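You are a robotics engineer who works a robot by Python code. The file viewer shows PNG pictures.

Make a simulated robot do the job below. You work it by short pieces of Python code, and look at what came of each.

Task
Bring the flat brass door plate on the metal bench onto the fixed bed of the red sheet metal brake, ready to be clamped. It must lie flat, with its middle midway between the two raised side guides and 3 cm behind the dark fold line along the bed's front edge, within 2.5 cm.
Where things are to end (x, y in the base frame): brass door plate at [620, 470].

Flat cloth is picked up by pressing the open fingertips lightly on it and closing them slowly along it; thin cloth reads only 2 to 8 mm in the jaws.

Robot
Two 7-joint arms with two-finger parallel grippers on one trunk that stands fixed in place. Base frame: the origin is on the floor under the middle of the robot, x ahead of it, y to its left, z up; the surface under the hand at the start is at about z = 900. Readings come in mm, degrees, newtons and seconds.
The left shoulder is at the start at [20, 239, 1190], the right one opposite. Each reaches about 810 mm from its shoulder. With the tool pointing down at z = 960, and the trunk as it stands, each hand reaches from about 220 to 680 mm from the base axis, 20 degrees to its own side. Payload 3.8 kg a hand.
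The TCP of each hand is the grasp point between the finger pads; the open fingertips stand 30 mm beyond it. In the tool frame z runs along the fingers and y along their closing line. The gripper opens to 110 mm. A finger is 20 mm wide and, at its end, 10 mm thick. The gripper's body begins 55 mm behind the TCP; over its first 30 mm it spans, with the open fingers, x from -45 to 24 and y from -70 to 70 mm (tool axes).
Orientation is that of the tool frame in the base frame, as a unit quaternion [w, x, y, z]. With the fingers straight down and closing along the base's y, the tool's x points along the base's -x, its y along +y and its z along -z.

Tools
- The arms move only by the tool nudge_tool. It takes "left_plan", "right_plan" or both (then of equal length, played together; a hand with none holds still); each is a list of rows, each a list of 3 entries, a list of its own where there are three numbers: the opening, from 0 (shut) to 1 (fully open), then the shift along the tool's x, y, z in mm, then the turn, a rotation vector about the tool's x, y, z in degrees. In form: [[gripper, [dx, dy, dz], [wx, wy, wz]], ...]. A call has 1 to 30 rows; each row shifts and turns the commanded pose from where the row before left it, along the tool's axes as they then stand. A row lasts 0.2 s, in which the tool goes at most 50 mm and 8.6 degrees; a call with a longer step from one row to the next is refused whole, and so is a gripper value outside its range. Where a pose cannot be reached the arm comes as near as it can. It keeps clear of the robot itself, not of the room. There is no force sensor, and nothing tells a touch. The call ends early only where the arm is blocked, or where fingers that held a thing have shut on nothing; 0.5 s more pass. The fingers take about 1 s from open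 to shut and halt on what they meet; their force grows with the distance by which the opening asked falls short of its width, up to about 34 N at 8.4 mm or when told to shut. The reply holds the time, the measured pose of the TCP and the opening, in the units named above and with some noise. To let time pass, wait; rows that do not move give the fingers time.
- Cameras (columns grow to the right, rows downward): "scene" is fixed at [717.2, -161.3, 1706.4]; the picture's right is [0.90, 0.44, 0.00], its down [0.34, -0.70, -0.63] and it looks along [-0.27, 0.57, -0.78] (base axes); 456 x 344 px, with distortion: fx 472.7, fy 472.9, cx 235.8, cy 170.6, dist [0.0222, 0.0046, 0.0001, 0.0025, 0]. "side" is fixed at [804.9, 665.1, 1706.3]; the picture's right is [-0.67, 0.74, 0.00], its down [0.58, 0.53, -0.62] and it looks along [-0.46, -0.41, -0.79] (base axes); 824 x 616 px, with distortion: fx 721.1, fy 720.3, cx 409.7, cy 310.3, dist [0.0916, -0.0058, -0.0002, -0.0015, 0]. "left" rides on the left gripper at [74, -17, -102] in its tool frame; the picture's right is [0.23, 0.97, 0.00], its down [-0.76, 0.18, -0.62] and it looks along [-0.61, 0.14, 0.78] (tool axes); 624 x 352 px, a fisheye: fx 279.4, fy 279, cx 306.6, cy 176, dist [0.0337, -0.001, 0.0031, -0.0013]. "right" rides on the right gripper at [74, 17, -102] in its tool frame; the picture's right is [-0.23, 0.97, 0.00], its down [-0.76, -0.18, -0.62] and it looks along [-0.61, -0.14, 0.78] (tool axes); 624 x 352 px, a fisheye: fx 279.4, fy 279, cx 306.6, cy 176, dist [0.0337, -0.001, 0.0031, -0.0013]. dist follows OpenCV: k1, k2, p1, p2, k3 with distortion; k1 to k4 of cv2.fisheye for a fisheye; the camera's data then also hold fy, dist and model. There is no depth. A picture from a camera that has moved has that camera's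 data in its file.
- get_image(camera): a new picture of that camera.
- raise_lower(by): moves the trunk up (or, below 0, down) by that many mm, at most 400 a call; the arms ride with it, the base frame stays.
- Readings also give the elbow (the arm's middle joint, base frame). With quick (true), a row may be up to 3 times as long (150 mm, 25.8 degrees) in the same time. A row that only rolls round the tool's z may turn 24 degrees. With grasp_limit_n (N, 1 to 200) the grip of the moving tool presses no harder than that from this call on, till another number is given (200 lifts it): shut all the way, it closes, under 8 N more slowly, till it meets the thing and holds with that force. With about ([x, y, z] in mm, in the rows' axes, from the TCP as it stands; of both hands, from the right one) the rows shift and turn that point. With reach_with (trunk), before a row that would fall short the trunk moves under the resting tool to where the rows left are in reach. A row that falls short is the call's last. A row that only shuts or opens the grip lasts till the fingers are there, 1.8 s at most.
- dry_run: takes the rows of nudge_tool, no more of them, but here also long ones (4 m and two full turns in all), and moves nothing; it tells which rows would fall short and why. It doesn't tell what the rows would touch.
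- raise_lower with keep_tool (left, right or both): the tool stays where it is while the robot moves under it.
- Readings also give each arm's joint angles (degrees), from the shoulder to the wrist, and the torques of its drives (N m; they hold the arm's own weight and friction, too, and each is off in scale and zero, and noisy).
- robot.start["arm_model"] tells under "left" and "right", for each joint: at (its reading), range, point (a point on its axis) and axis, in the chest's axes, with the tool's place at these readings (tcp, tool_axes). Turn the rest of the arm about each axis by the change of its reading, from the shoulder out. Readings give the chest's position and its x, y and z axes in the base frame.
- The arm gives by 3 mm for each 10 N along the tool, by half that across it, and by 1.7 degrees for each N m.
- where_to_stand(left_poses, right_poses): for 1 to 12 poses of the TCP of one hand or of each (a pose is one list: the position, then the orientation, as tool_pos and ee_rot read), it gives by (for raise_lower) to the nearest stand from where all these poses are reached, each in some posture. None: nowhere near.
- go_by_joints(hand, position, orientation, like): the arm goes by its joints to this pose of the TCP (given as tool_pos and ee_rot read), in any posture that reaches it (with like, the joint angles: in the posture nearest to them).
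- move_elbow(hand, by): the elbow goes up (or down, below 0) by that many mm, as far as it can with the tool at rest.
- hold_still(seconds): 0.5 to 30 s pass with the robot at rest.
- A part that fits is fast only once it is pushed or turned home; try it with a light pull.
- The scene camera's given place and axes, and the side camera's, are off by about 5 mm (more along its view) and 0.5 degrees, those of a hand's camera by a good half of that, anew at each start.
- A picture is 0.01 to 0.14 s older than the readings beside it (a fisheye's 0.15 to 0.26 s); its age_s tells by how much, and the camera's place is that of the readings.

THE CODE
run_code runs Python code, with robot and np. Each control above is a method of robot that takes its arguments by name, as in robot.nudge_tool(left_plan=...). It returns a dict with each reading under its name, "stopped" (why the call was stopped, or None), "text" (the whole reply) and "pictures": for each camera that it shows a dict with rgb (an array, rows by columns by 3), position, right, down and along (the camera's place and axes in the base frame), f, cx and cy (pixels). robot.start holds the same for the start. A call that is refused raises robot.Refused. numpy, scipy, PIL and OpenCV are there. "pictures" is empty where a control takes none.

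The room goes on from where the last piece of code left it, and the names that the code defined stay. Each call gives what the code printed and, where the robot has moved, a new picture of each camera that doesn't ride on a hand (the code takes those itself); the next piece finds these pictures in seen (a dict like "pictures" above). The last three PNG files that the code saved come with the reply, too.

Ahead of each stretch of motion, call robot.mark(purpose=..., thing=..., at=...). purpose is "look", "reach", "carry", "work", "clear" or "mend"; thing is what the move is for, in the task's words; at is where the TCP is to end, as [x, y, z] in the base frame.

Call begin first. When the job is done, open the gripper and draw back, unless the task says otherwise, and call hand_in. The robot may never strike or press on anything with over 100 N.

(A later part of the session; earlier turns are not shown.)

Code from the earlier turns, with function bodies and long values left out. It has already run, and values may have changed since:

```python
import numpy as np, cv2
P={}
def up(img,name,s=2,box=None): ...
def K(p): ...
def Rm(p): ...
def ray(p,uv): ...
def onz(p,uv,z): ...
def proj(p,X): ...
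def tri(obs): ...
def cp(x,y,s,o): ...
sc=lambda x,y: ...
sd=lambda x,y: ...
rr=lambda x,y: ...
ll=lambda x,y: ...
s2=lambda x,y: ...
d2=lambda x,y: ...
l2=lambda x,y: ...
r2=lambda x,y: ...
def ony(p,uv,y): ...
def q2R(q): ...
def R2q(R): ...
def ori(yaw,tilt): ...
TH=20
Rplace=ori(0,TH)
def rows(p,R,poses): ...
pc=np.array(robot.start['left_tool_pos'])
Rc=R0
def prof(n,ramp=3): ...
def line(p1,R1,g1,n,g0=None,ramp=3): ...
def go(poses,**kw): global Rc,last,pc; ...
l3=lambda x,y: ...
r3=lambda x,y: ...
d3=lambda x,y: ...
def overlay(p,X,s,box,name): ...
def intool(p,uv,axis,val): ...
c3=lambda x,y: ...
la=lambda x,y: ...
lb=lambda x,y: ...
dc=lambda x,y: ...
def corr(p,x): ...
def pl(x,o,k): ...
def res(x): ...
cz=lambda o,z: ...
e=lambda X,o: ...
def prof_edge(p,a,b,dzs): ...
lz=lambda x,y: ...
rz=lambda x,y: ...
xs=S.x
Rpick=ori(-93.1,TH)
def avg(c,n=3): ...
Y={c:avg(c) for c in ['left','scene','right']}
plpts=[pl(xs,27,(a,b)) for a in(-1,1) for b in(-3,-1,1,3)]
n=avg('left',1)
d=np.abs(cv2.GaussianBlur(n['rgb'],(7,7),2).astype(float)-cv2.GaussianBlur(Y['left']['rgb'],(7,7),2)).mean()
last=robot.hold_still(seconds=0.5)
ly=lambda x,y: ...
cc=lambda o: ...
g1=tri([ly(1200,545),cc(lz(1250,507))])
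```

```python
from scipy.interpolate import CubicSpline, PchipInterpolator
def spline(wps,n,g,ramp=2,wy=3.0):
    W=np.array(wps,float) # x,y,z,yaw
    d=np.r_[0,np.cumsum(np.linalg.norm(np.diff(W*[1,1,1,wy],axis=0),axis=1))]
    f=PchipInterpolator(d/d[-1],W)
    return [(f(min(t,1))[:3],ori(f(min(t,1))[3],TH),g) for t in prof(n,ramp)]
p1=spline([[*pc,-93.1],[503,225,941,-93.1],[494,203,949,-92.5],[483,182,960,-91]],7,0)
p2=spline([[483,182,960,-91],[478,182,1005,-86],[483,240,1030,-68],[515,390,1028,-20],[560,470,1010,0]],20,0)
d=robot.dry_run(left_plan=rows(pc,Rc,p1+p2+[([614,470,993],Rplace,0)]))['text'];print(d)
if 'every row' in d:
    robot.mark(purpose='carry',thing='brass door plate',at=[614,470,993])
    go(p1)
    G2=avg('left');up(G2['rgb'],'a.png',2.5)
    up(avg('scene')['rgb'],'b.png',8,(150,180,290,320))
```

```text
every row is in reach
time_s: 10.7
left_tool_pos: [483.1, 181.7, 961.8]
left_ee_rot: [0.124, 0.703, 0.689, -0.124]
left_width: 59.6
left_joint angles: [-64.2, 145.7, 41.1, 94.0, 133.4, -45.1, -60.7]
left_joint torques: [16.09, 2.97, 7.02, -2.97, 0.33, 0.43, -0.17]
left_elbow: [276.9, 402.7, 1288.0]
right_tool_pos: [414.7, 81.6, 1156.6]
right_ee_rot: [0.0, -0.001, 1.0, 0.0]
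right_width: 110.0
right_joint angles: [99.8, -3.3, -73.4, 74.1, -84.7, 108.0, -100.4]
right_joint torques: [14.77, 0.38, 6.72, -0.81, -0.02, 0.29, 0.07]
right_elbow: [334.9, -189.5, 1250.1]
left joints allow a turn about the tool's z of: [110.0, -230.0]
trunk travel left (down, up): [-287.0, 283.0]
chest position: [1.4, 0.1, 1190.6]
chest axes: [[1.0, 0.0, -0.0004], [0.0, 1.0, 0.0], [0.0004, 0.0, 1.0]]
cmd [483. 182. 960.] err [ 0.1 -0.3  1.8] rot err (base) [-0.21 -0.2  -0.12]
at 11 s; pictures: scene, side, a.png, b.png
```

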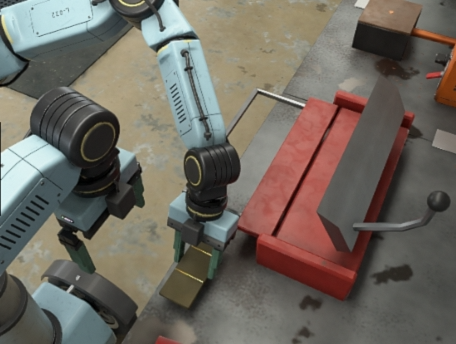

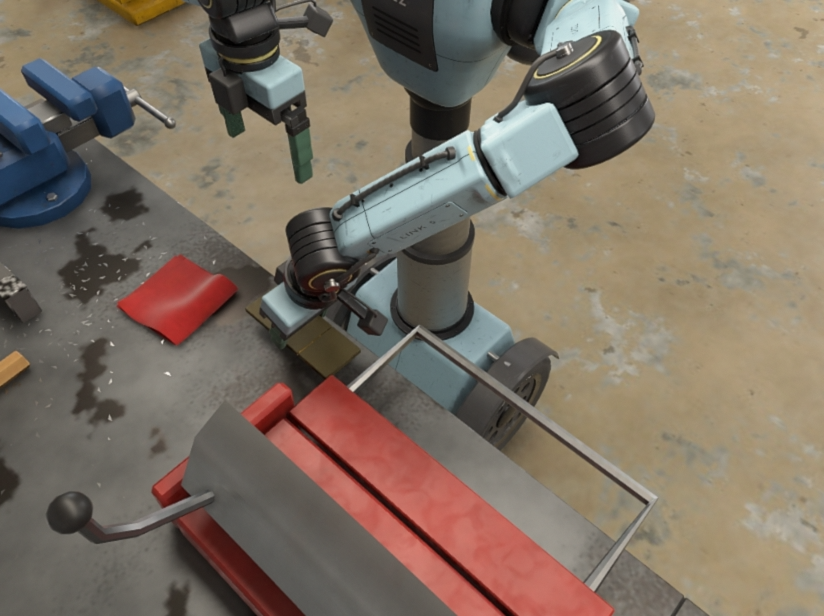

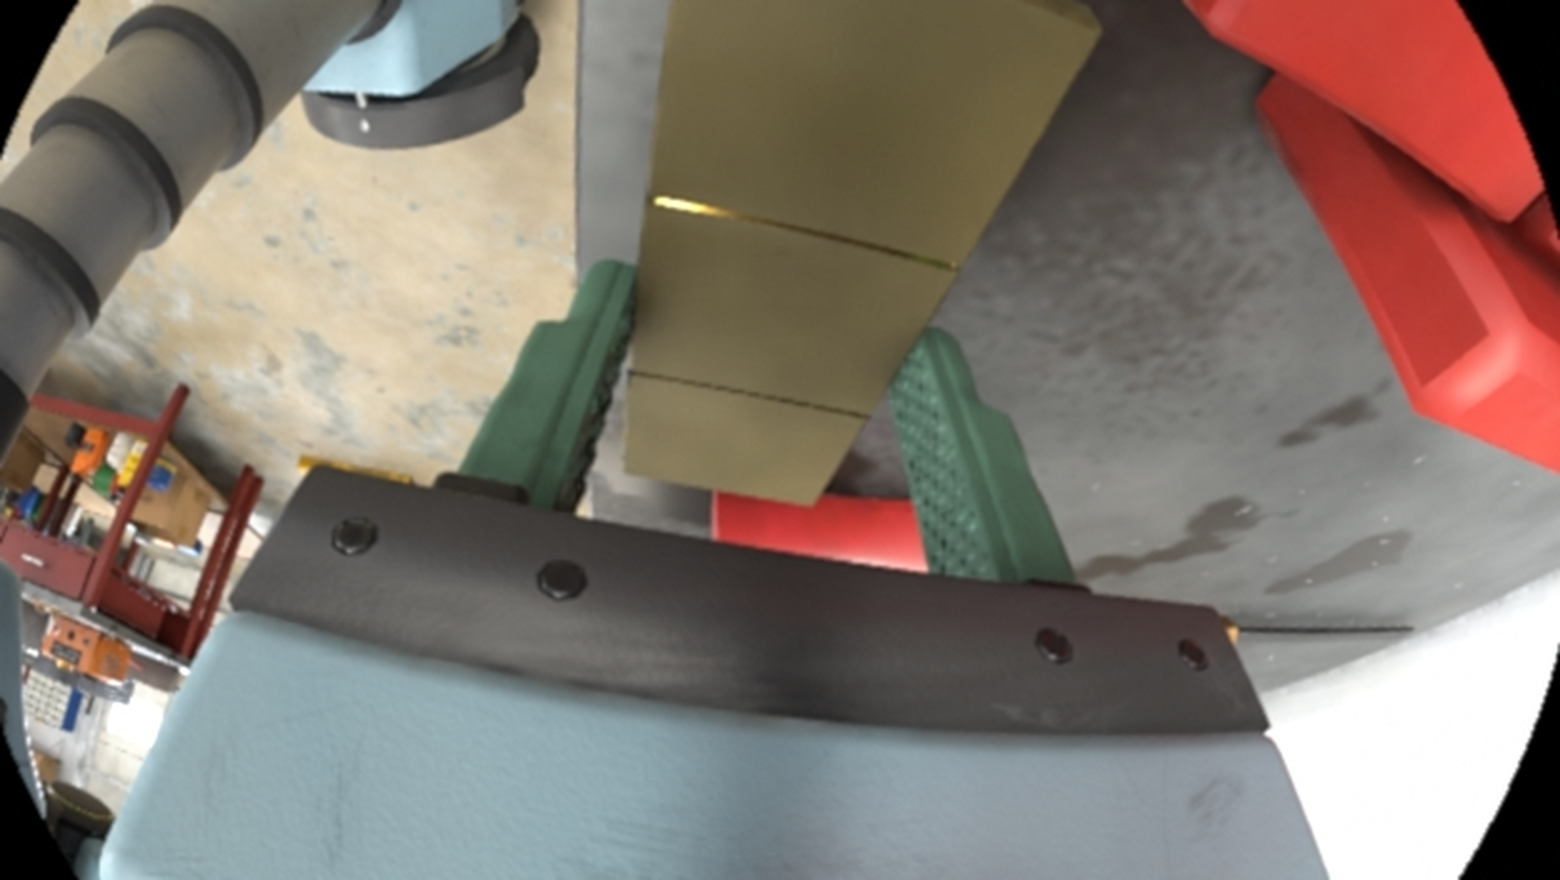

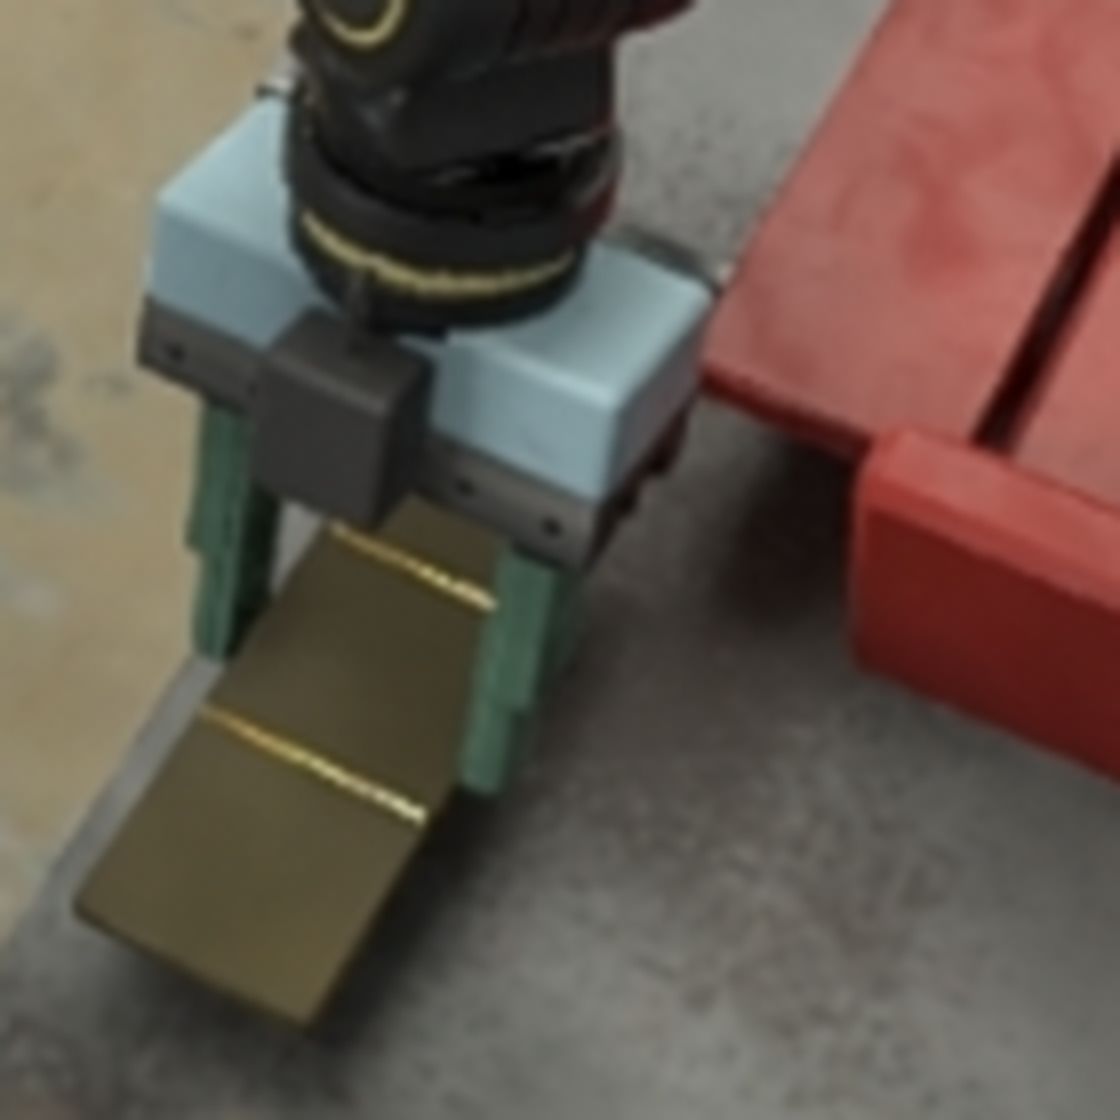

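```python
p2=spline([[483,182,960,-91],[478,184,1003,-87],[483,240,1028,-68],[520,400,1026,-18],[580,470,1008,0]],20,0,ramp=3)
print(max(np.linalg.norm(r[2]) for r in rows(pc,Rc,p2)),robot.dry_run(left_plan=rows(pc,Rc,p2))['text'])
robot.mark(purpose='carry',thing='brass door plate',at=[614,470,993])
go(p2+[p2[-1]])
H={c:avg(c) for c in ['left','scene','side']}
up(H['left']['rgb'],'a.png',2.5)
up(H['scene']['rgb'],'b.png',6,(225,50,425,270))
up(H['side']['rgb'],'c.png',4,(260,350,640,616))
```

```text
6.707825803238652 every row is in reach
time_s: 15.2
left_tool_pos: [580.7, 469.8, 1008.4]
left_ee_rot: [0.174, 0.001, 0.985, 0.001]
left_width: 59.6
left_joint angles: [-56.9, 137.3, 21.7, 68.5, 132.6, -43.3, 0.4]
left_joint torques: [17.18, 9.04, 5.28, -5.86, -0.06, 0.69, -0.13]
left_elbow: [239.5, 451.4, 1302.1]
right_tool_pos: [414.7, 81.9, 1156.8]
right_ee_rot: [0.0, -0.001, 1.0, 0.0]
right_width: 110.0
right_joint angles: [99.8, -3.3, -73.4, 74.1, -84.7, 108.0, -100.4]
right_joint torques: [14.7, 0.11, 6.59, -0.75, -0.05, 0.25, 0.07]
right_elbow: [334.9, -189.5, 1250.1]
left joints allow a turn about the tool's z of: [180.0, -180.0]
trunk travel left (down, up): [-287.0, 283.0]
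chest position: [1.4, 0.5, 1190.4]
chest axes: [[1.0, 0.0, -0.0004], [0.0, 1.0, -0.0004], [0.0004, 0.0004, 1.0]]
cmd [ 580.  470. 1008.] err [ 0.7 -0.2  0.4] rot err (base) [ 0.13 -0.04 -0.09]
at 15 s; pictures: scene, side, a.png, b.png, c.png
```

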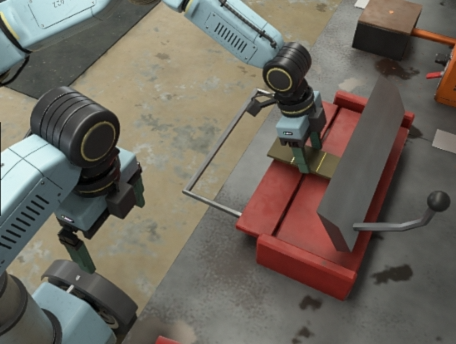

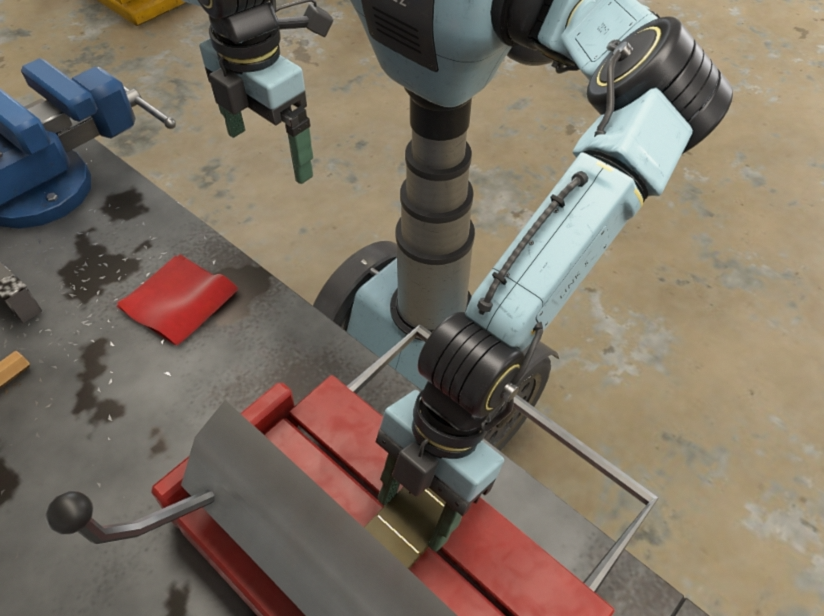

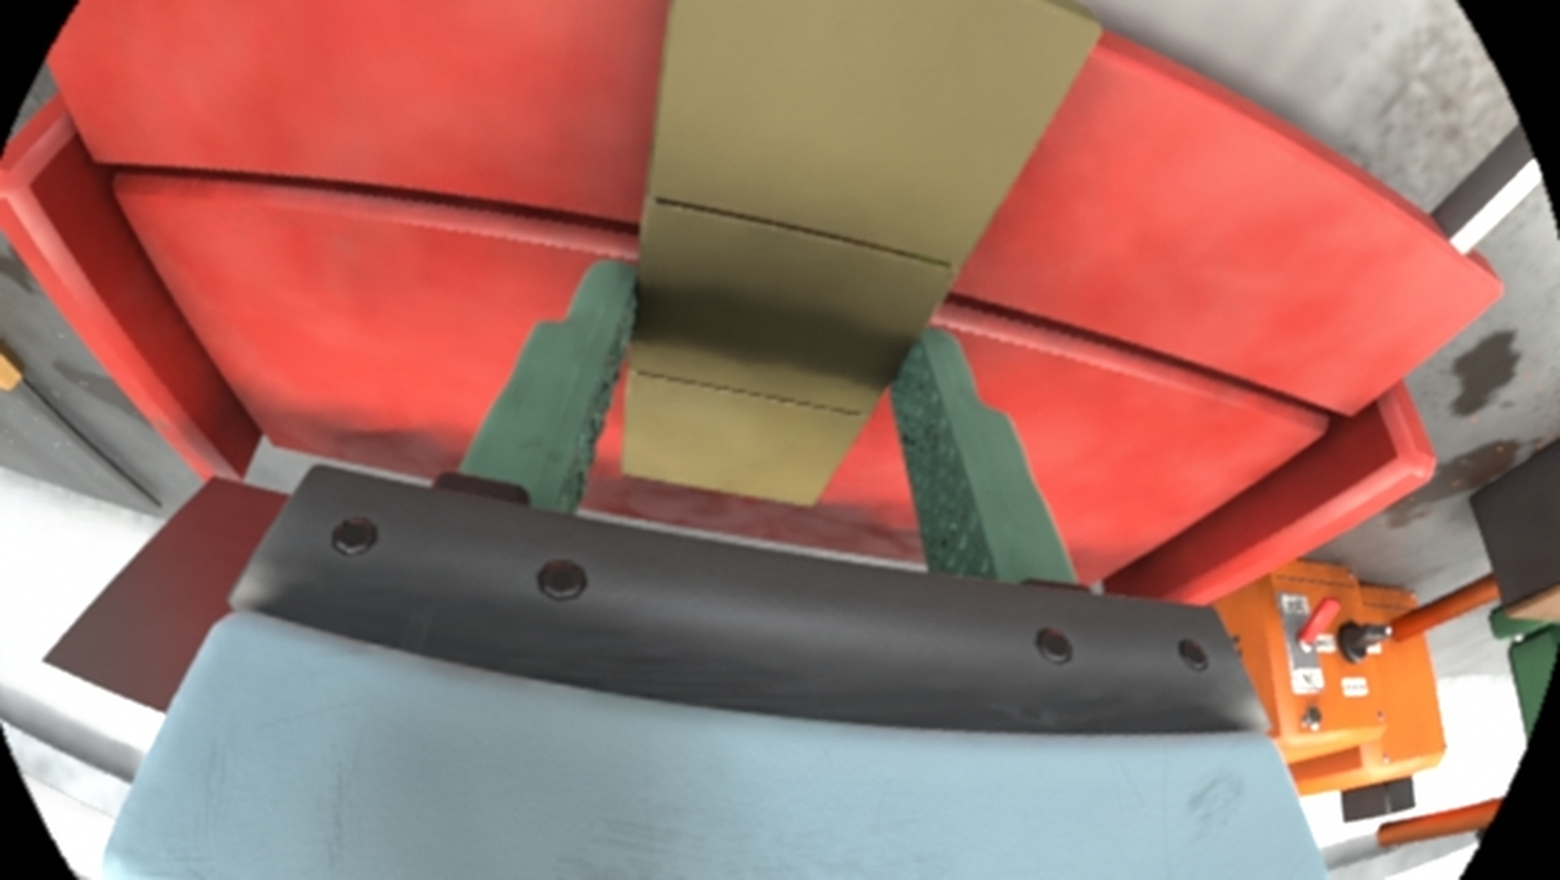

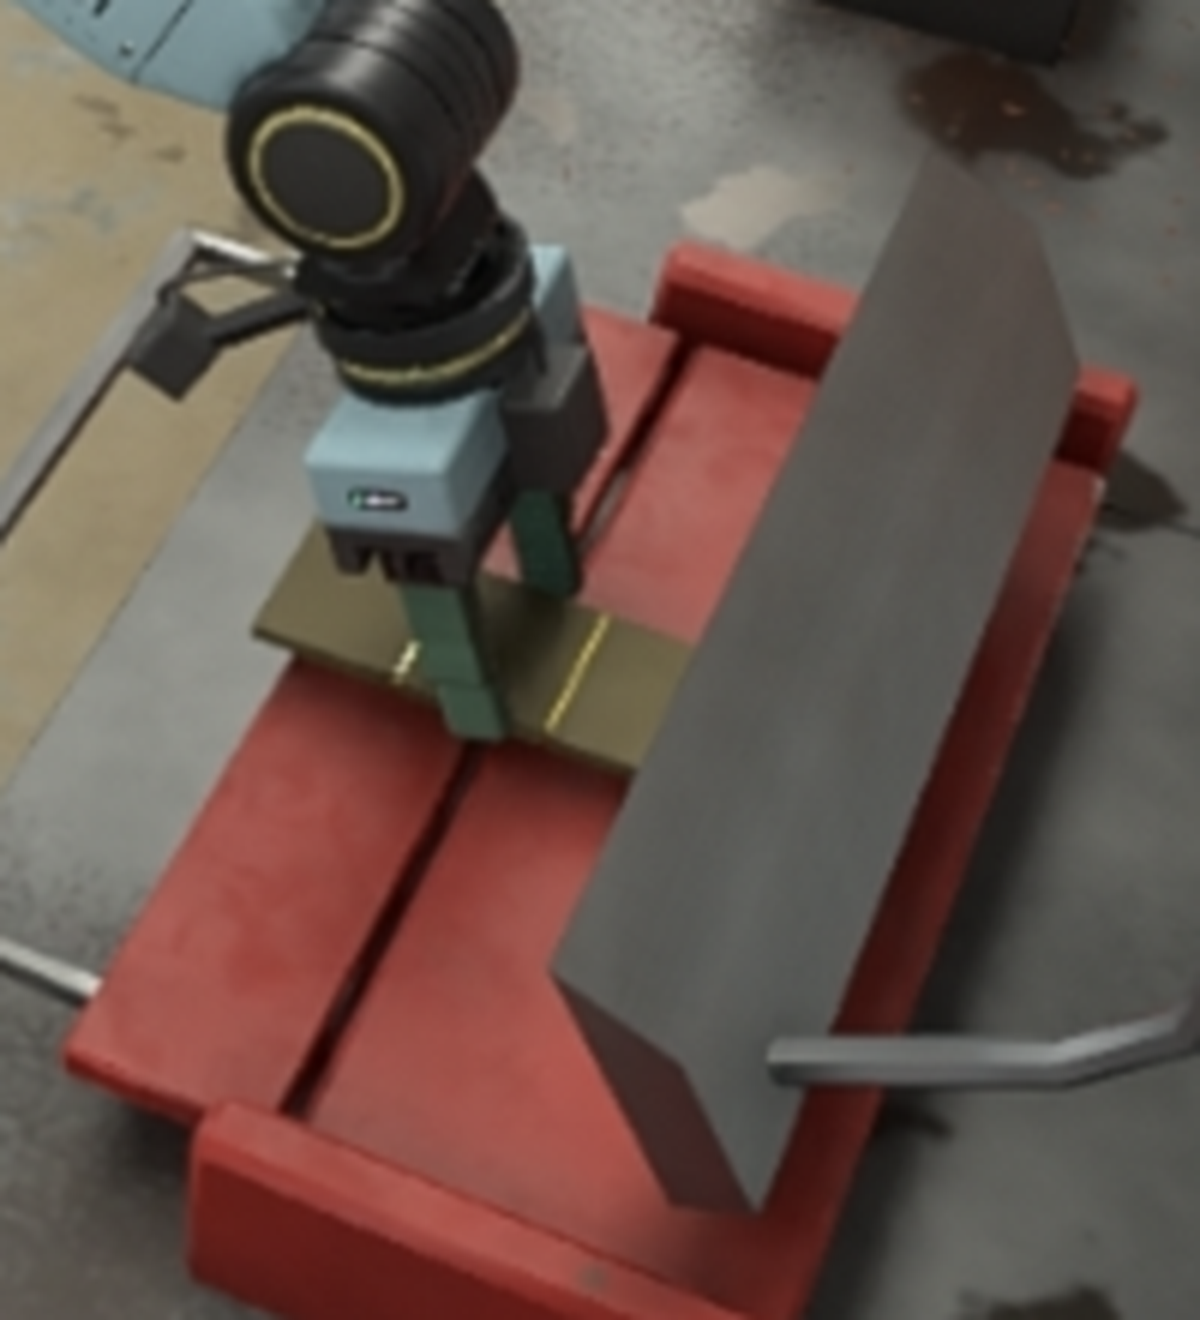

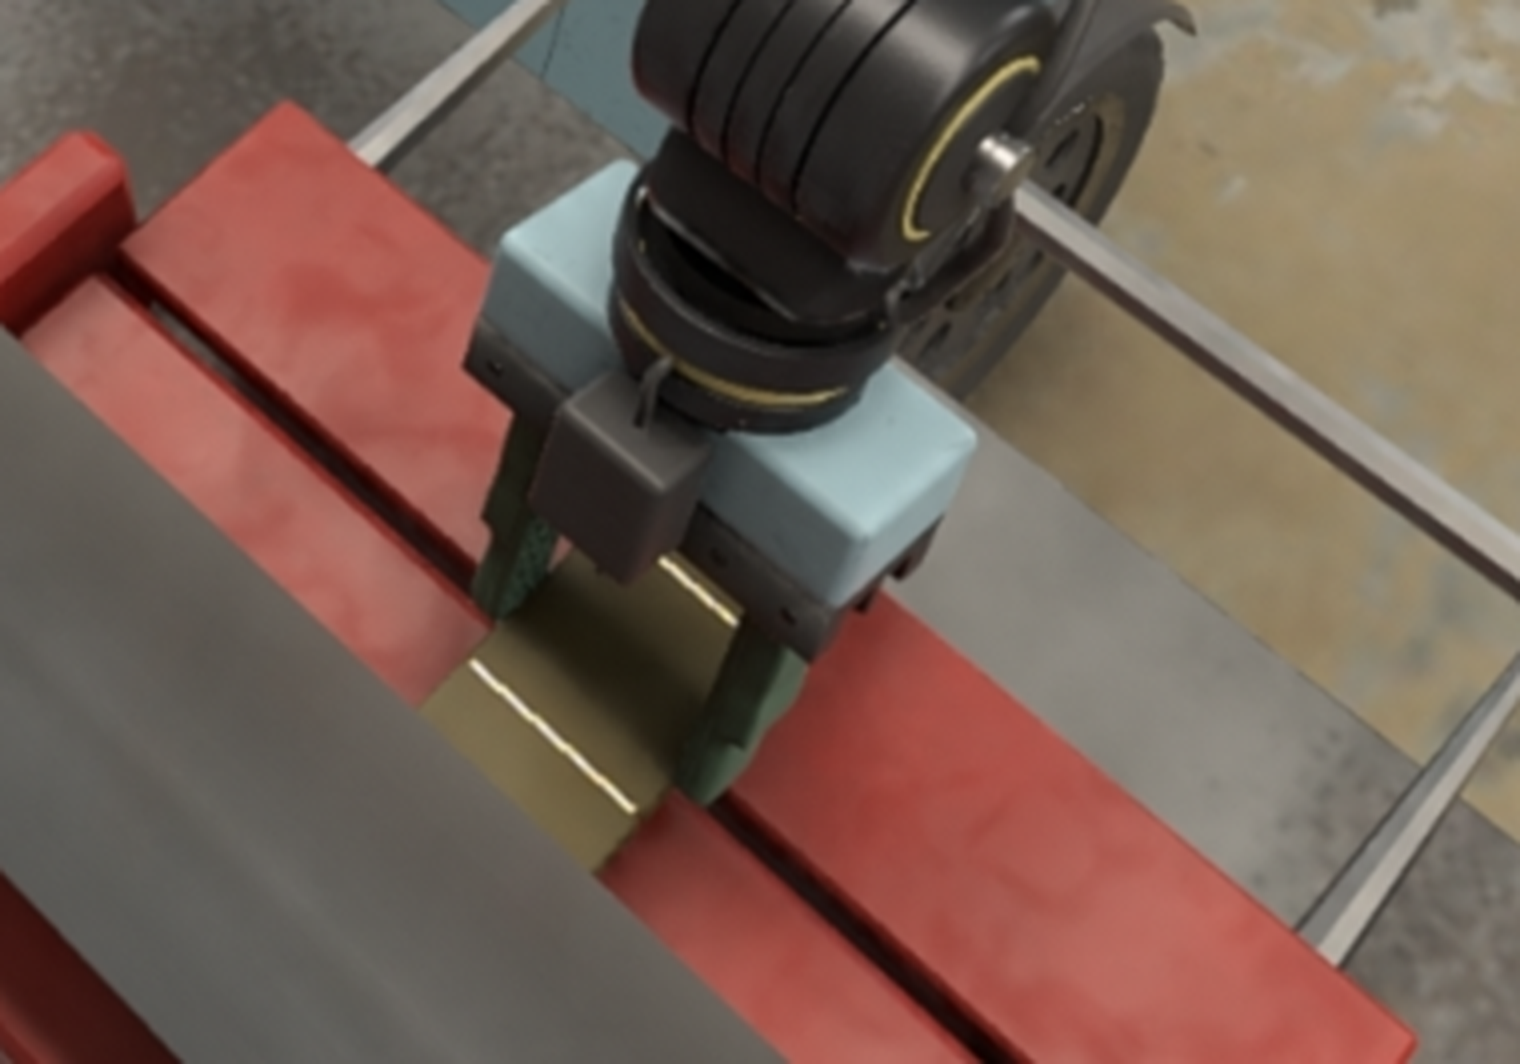

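```python
lh=lambda x,y:(corr(H['left'],xs),cp(x,y,2.5,(0,0)))
sh=lambda x,y:(corr(H['scene'],xs),cp(x,y,6,(225,50)))
dh=lambda x,y:(corr(H['side'],xs),cp(x,y,4,(260,350)))
print('leaf fr',tri([lh(95,161),dh(122,245),ly(1275,416)]))
print('leaf fl',tri([lh(1352,416),sh(678,333)]))
print('leaf nl',tri([lh(1500,290),dh(1417,1040)]))
print('bed fr',tri([lh(118,185),dh(98,277)]),'bed fl',tri([lh(1322,430),sh(701,347)]))
be=tri([lh(43,660),sh(551,972),cc(dc(513,175))]);print('beam edge',be)
print('beam low back',tri([lh(213,477),sh(672,1203)]))
print('bed back l',tri([lh(1100,583),sh(1100,478)]))
for z in (958,960,962): print(z,'leaf back edge',onz(*lh(638,222),z),onz(*lh(948,294),z),onz(*dh(470,568),z),onz(*dh(740,795),z),'bed front',onz(*lh(636,260),z),onz(*dh(478,620),z),onz(*dh(700,820),z))
print('guides',onz(*lh(200,345),960),onz(*lh(1215,515),960))
tp=np.array(last['left_tool_pos']);tR=q2R(last['left_ee_rot'])
zt=tp[2]-932.6+906.5
cs=np.array([onz(*lh(*u),zt) for u in [(650,198),(960,267),(630,371),(870,415)]]);print(cs,cs.mean(0)-tp)
print('beam edge in tool at goal',Rplace.inv().apply(be[0]-[614.5,470,993]))
print('box corners',intool(*dh(660,490),1,14),intool(*dh(628,585),1,14),tri([dh(660,490),sh(588,350)]))
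```

```text
leaf fr (array([584.7, 272.2, 958.3]), array([2.5, 1.4, 1.3]))
leaf fl (array([584.3, 665.3, 959.8]), array([1., 1.]))
leaf nl (array([517.8, 668.7, 955.8]), array([1.8, 1.8]))
bed fr (array([596.1, 275.5, 957.7]), array([1.7, 1.7])) bed fl (array([594.9, 660.8, 960.2]), array([1.4, 1.4]))
beam edge (array([ 655.4,  280. , 1081.3]), array([2.2, 0.7, 2. ]))
beam low back (array([705.3, 281.4, 994.3]), array([1., 1.]))
bed back l (array([747.1, 670.3, 954.6]), array([1.8, 1.8]))
958 leaf back edge [586.39 436.5  958.  ] [587.48 511.29 958.  ] [586.73 416.17 958.  ] [583.93 510.33 958.  ] bed front [598.65 436.93 958.  ] [595.82 427.95 958.  ] [595.68 506.9  958.  ]
960 leaf back edge [584.56 436.78 960.  ] [585.63 510.3  960.  ] [587.32 416.83 960.  ] [584.52 510.74 960.  ] bed front [596.61 437.2  960.  ] [596.38 428.58 960.  ] [596.25 507.31 960.  ]
962 leaf back edge [582.73 437.05 962.  ] [583.78 509.31 962.  ] [587.91 417.5  962.  ] [585.12 511.15 962.  ] bed front [594.57 437.47 962.  ] [596.95 429.21 962.  ] [596.81 507.73 962.  ]
guides [670.87 275.5  960.  ] [658.78 665.86 960.  ]
[[558.02 441.47 982.3 ]
 [557.62 498.48 982.3 ]
 [610.06 441.07 982.3 ]
 [609.22 498.7  982.3 ]] [  3.03   0.13 -26.1 ]
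beam edge in tool at goal [ -68.63 -190.    -68.99]
box corners [-40.94  14.   -88.66] [-39.12  14.   -53.84] (array([ 589. ,  484. , 1107.2]), array([0.4, 0.4]))
at 15 s; pictures: none, as the robot has not moved
```

```python
robot.mark(purpose='carry',thing='brass door plate',at=[615,470,992])
p3=spline([[*pc,0],[602,470,1002.5,0],[612.5,470,997.5,0],[615,470,992.0,0]],7,0,ramp=3)
go(p3+[p3[-1]])
J={c:avg(c) for c in ['left','scene','side']}
up(J['left']['rgb'],'a.png',2.5)
up(J['scene']['rgb'],'b.png',9,(255,90,375,210))
```

```text
time_s: 17.1
left_tool_pos: [615.0, 471.3, 992.3]
left_ee_rot: [0.174, 0.001, 0.985, 0.001]
left_width: 59.6
left_joint angles: [-66.3, 142.2, 25.5, 54.5, 139.8, -46.3, -6.2]
left_joint torques: [16.92, 6.95, 4.5, -6.49, 0.07, 0.45, -0.12]
left_elbow: [273.3, 426.5, 1271.2]
right_tool_pos: [414.6, 81.8, 1156.8]
right_ee_rot: [0.0, -0.001, 1.0, 0.0]
right_width: 110.0
right_joint angles: [99.8, -3.3, -73.4, 74.0, -84.6, 108.0, -100.4]
right_joint torques: [15.01, 0.17, 6.66, -0.3, -0.06, 0.24, 0.09]
right_elbow: [334.9, -189.5, 1250.1]
left joints allow a turn about the tool's z of: [160.0, -180.0]
trunk travel left (down, up): [-287.0, 283.0]
chest position: [1.3, 0.4, 1190.1]
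chest axes: [[1.0, 0.0, -0.0003], [0.0, 1.0, -0.0003], [0.0003, 0.0003, 1.0]]
cmd [615. 470. 992.] err [0.  1.3 0.3] rot err (base) [ 0.13 -0.04 -0.09]
at 17 s; pictures: scene, side, a.png, b.png
```

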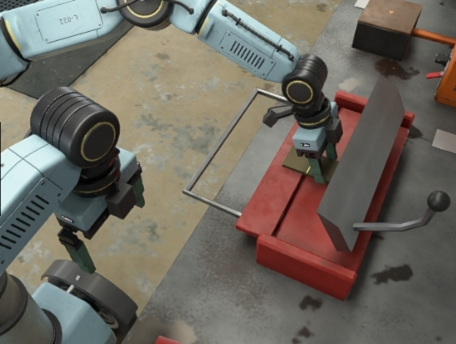

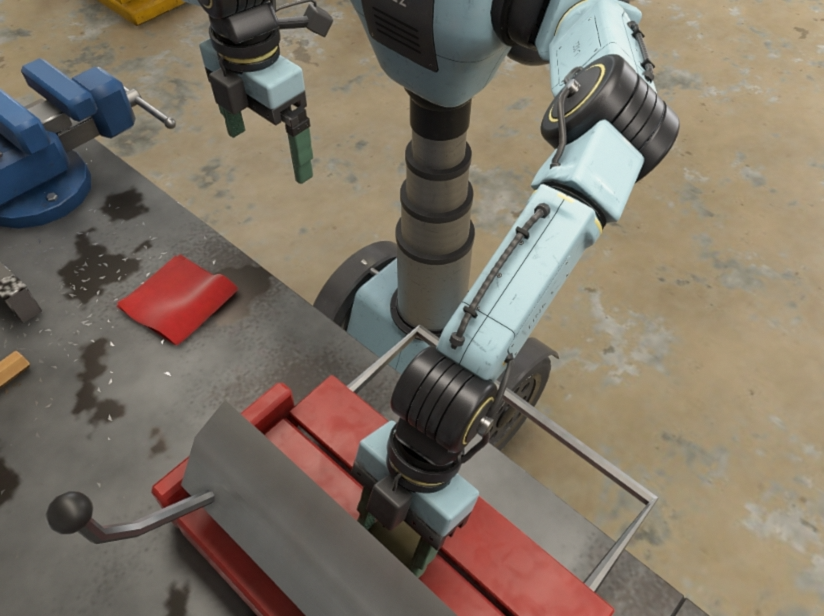

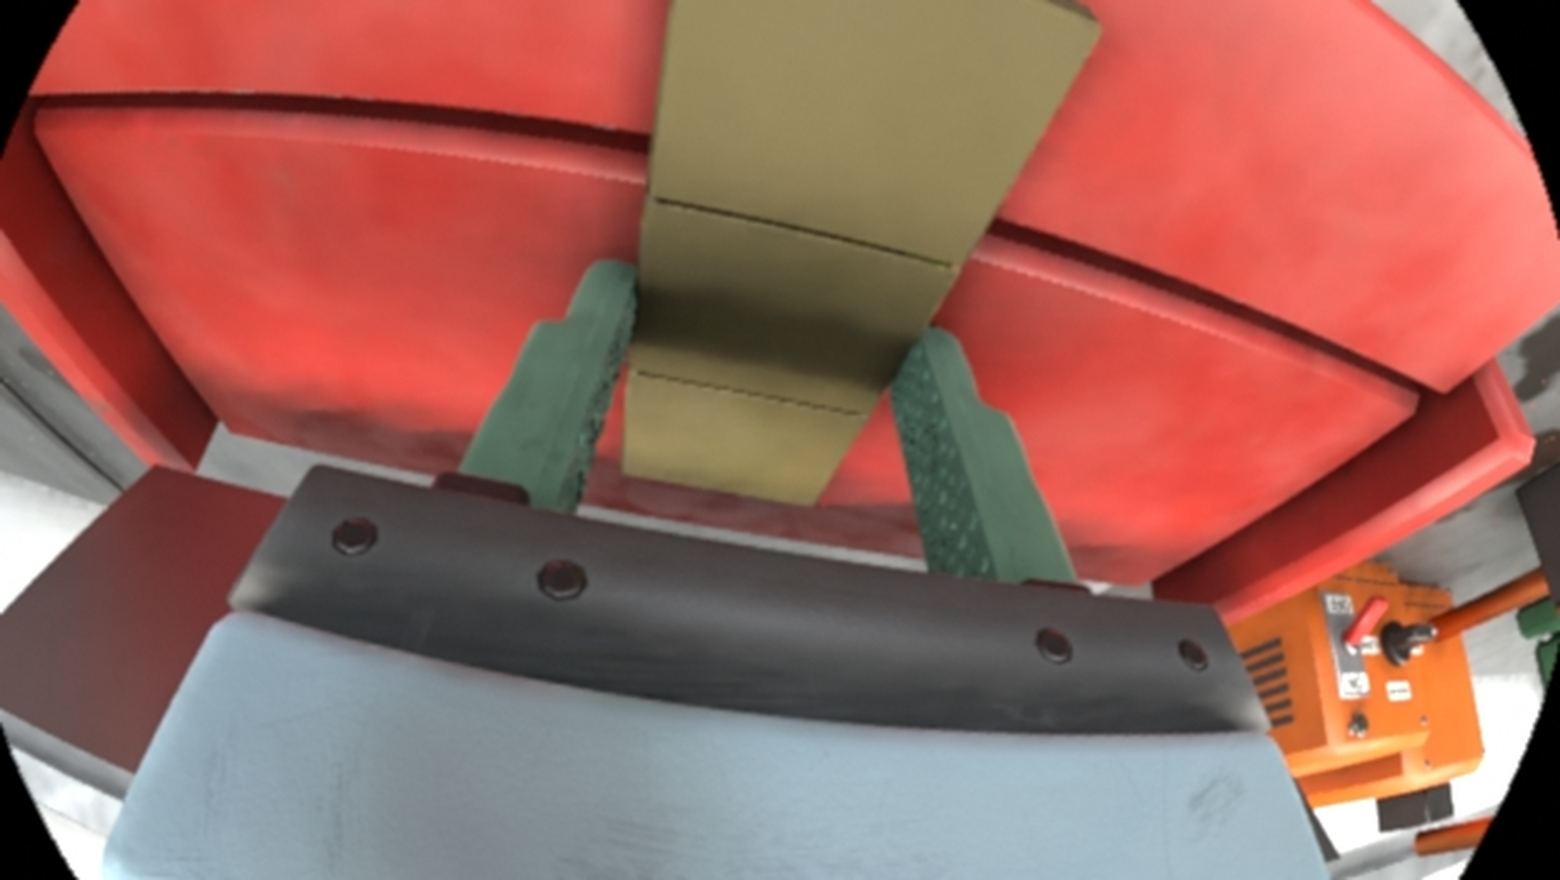

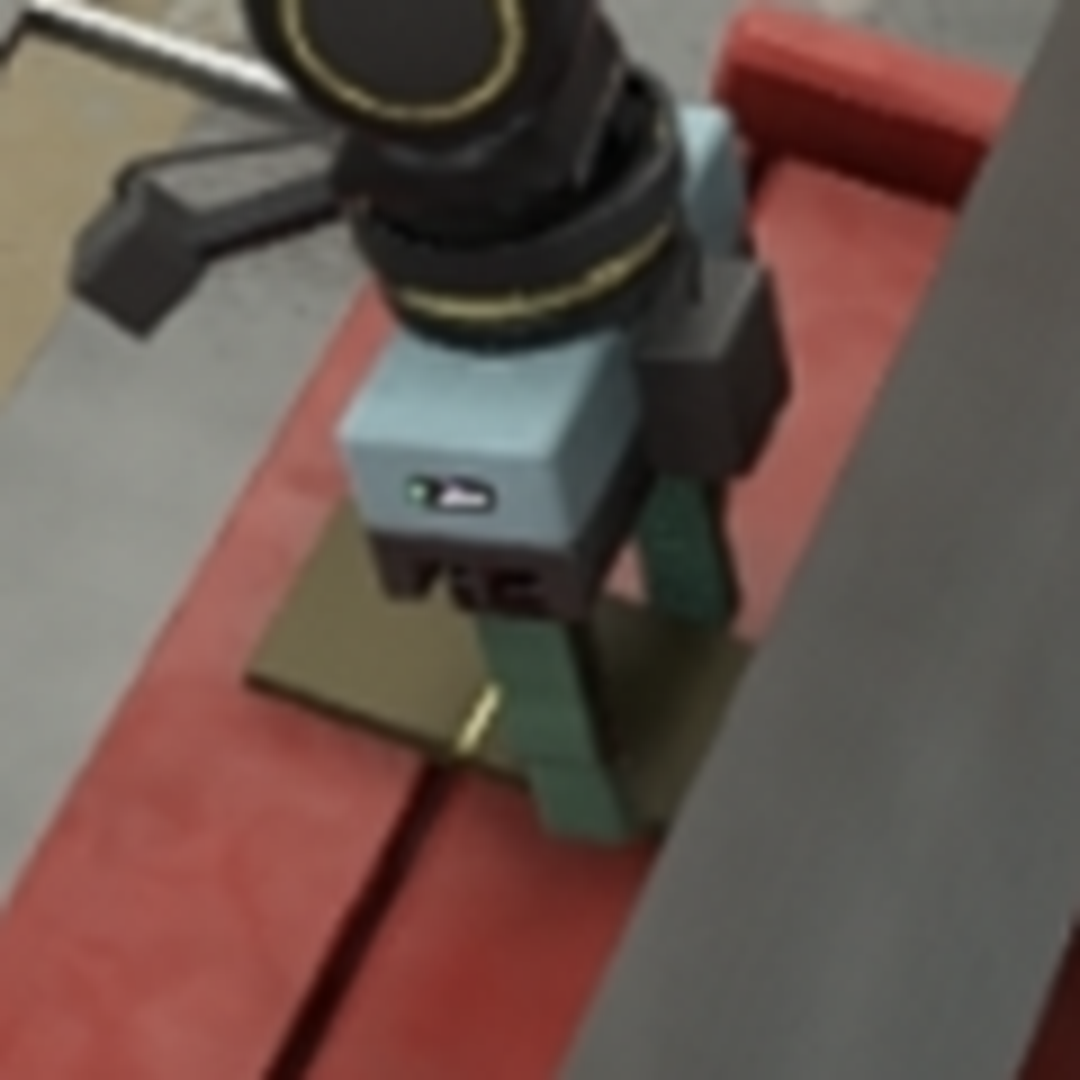

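```python
robot.mark(purpose='clear',thing='brass door plate',at=[490,470,1110])
p4=spline([[*pc,0],[600,470,1018,0],[490,470,1110,0]],9,1.0,ramp=3)
go([(pc,Rc,0.72)]+p4+[p4[-1]])
F={c:avg(c) for c in ['left','scene','side']}
goal=[[620+a,470+b,966] for a in(-80,-26.7,26.7,80) for b in(-30,30)]
overlay(corr(F['left'],xs),goal,2.5,(0,0,624,352),'a.png')
overlay(corr(F['scene'],xs),goal,9,(255,90,375,210),'b.png')
overlay(corr(F['side'],xs),goal,6,(330,450,530,616),'c.png')
```

```text
time_s: 19.7
left_tool_pos: [490.1, 469.2, 1109.5]
left_ee_rot: [0.172, 0.0, 0.985, 0.0]
left_width: 109.5
left_joint angles: [-26.0, 129.0, 10.6, 91.1, 122.9, -52.1, 9.4]
left_joint torques: [9.76, 14.2, 5.68, -4.42, 0.02, 0.33, -0.22]
left_elbow: [138.0, 487.6, 1363.8]
right_tool_pos: [414.2, 81.6, 1156.9]
right_ee_rot: [0.0, -0.001, 1.0, 0.0]
right_width: 110.0
right_joint angles: [99.8, -3.3, -73.4, 74.0, -84.6, 108.0, -100.4]
right_joint torques: [15.08, 0.42, 6.54, -0.29, -0.1, 0.23, 0.09]
right_elbow: [334.9, -189.5, 1250.1]
left joints allow a turn about the tool's z of: [190.0, -180.0]
trunk travel left (down, up): [-287.0, 283.0]
chest position: [0.9, 0.1, 1190.2]
chest axes: [[1.0, 0.0, 0.0001], [0.0, 1.0, 0.0], [-0.0001, 0.0, 1.0]]
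cmd [ 490.  470. 1110.] err [ 0.1 -0.8 -0.5] rot err (base) [0.   0.19 0.  ]
at 20 s; pictures: scene, side, a.png, b.png, c.png
```

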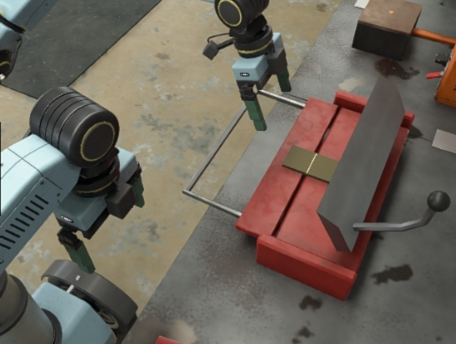

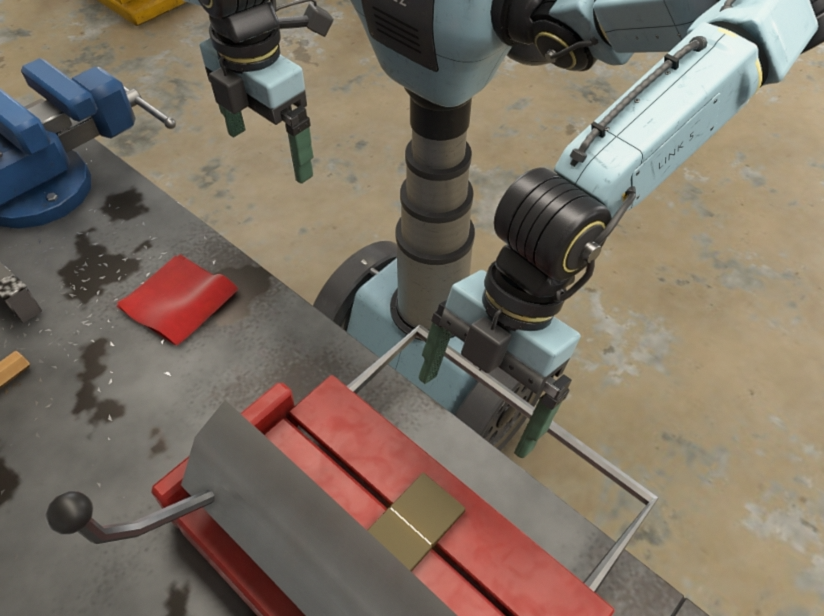

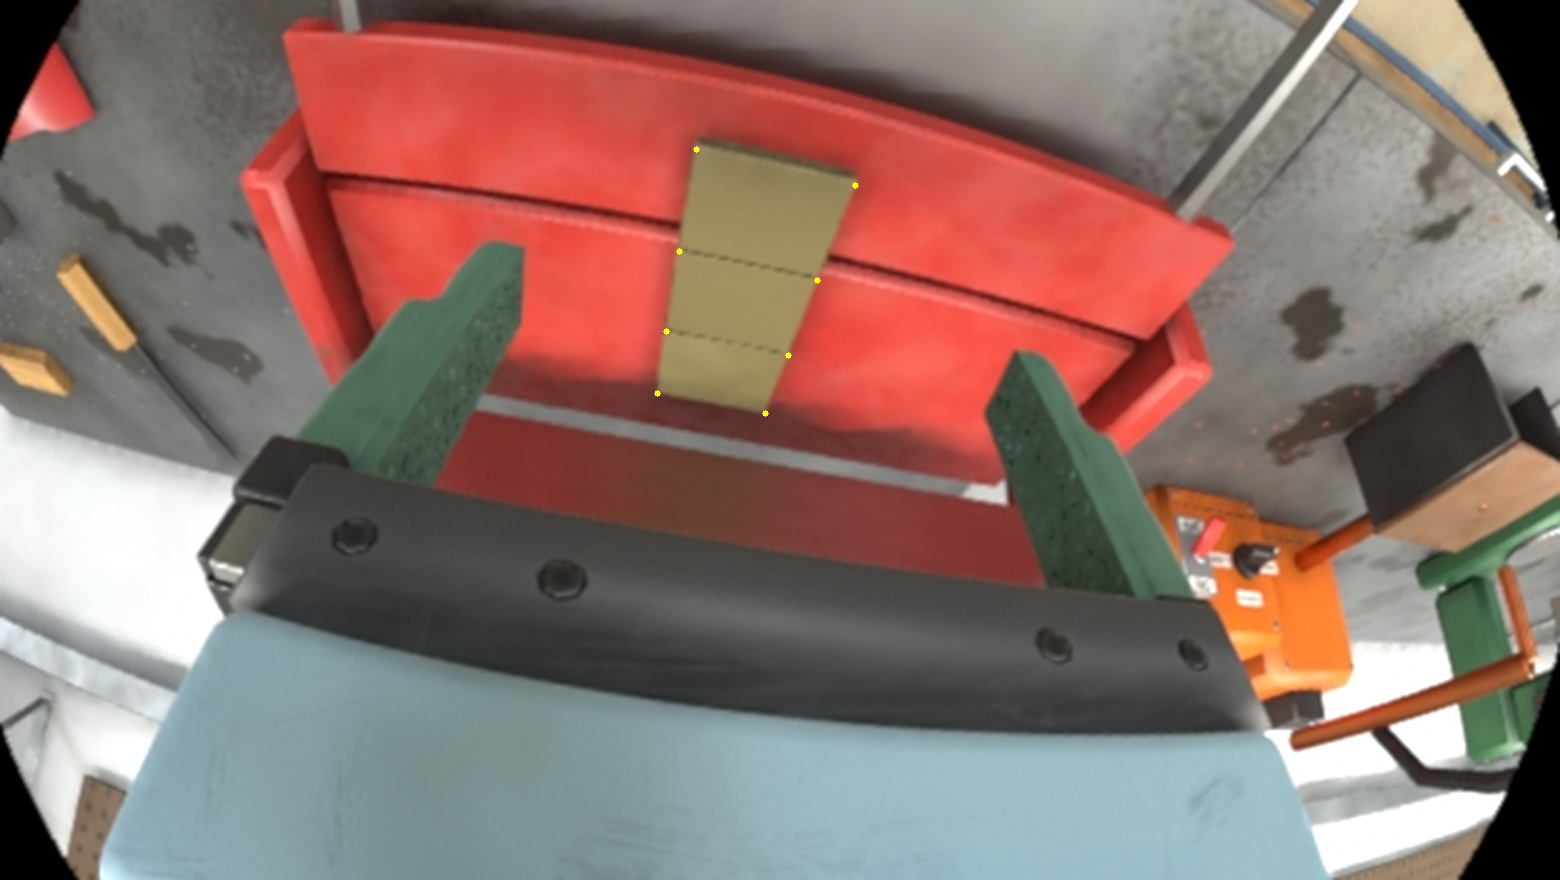

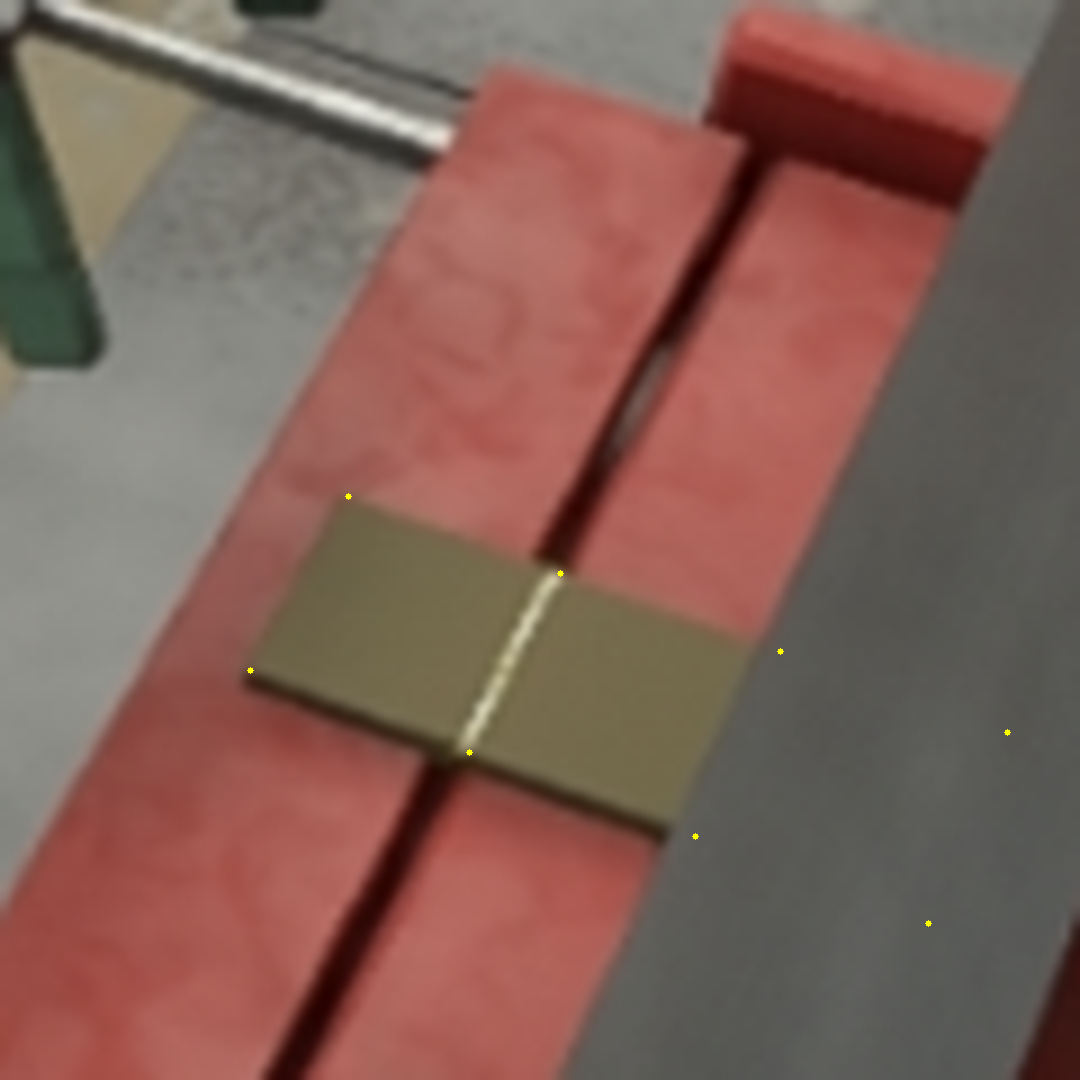

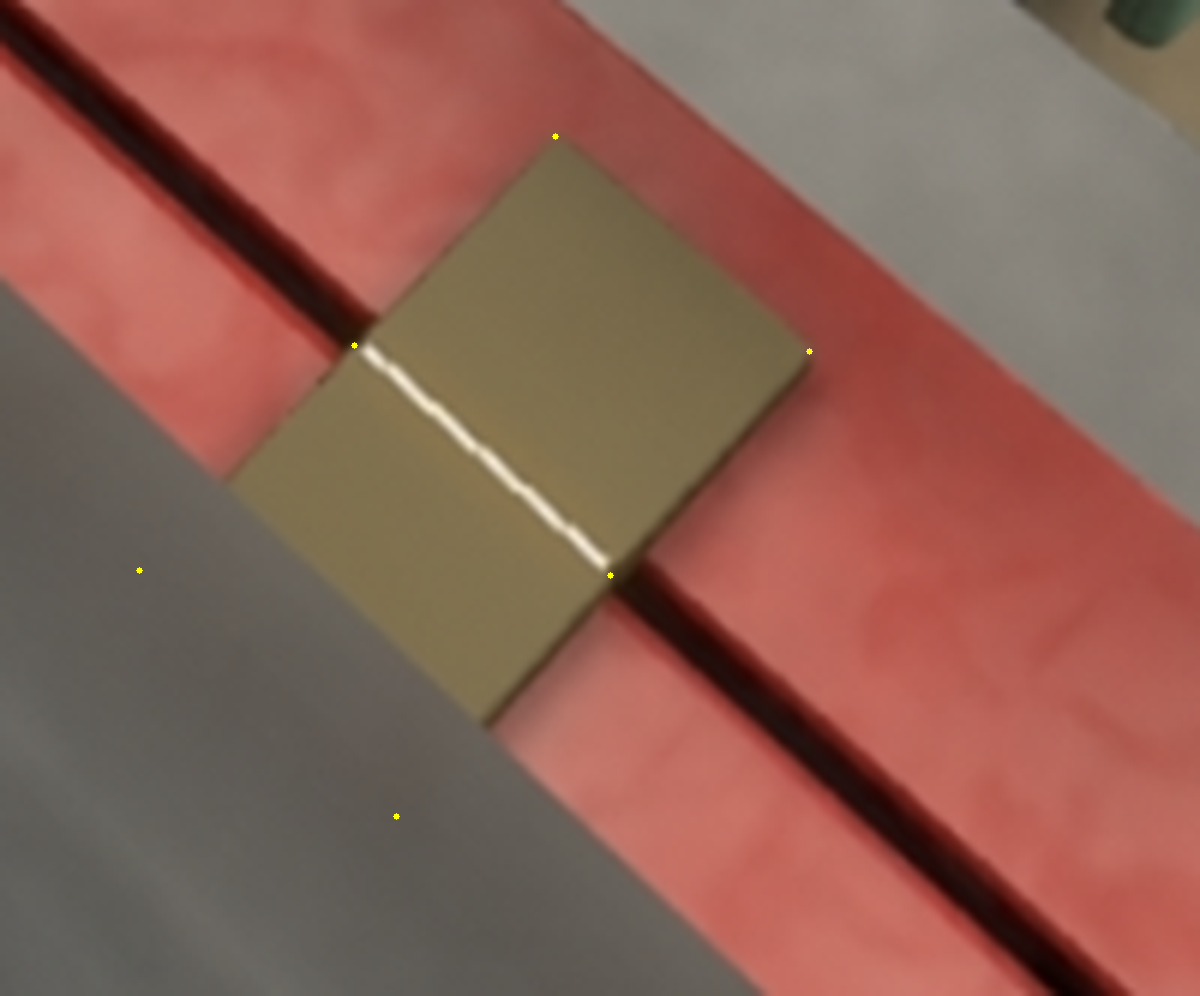

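```python
robot.hold_still(seconds=1.0)
E=avg('side')
g=lambda p,b:cv2.cvtColor(p['rgb'],cv2.COLOR_RGB2GRAY)[b[1]:b[3],b[0]:b[2]].astype(np.float32)
print('plate shift px',cv2.phaseCorrelate(g(E,(360,465,480,585)),g(F['side'],(360,465,480,585))))
for n,b in {'cloth':(110,245,250,355),'clamp lever':(40,400,300,560),'leaf handle':(590,470,680,600)}.items(): print(n,cv2.phaseCorrelate(g(E,b),g(P['side'],b)))
overlay(corr(avg('left'),xs),goal,2.5,(0,0,624,352),'a.png')
```

```text
plate shift px ((0.005174309156522838, -0.0007372042999236328), 1.0099789496262868)
cloth ((0.020530246452665324, 0.015409726653835776), 1.0000028881761762)
clamp lever ((-0.008012558296627503, -0.0027062698410418307), 0.9952156022742943)
leaf handle ((0.01795991029021593, 0.4626824387082422), 0.9928677233158316)
at 21 s; pictures: scene, side, a.png
```

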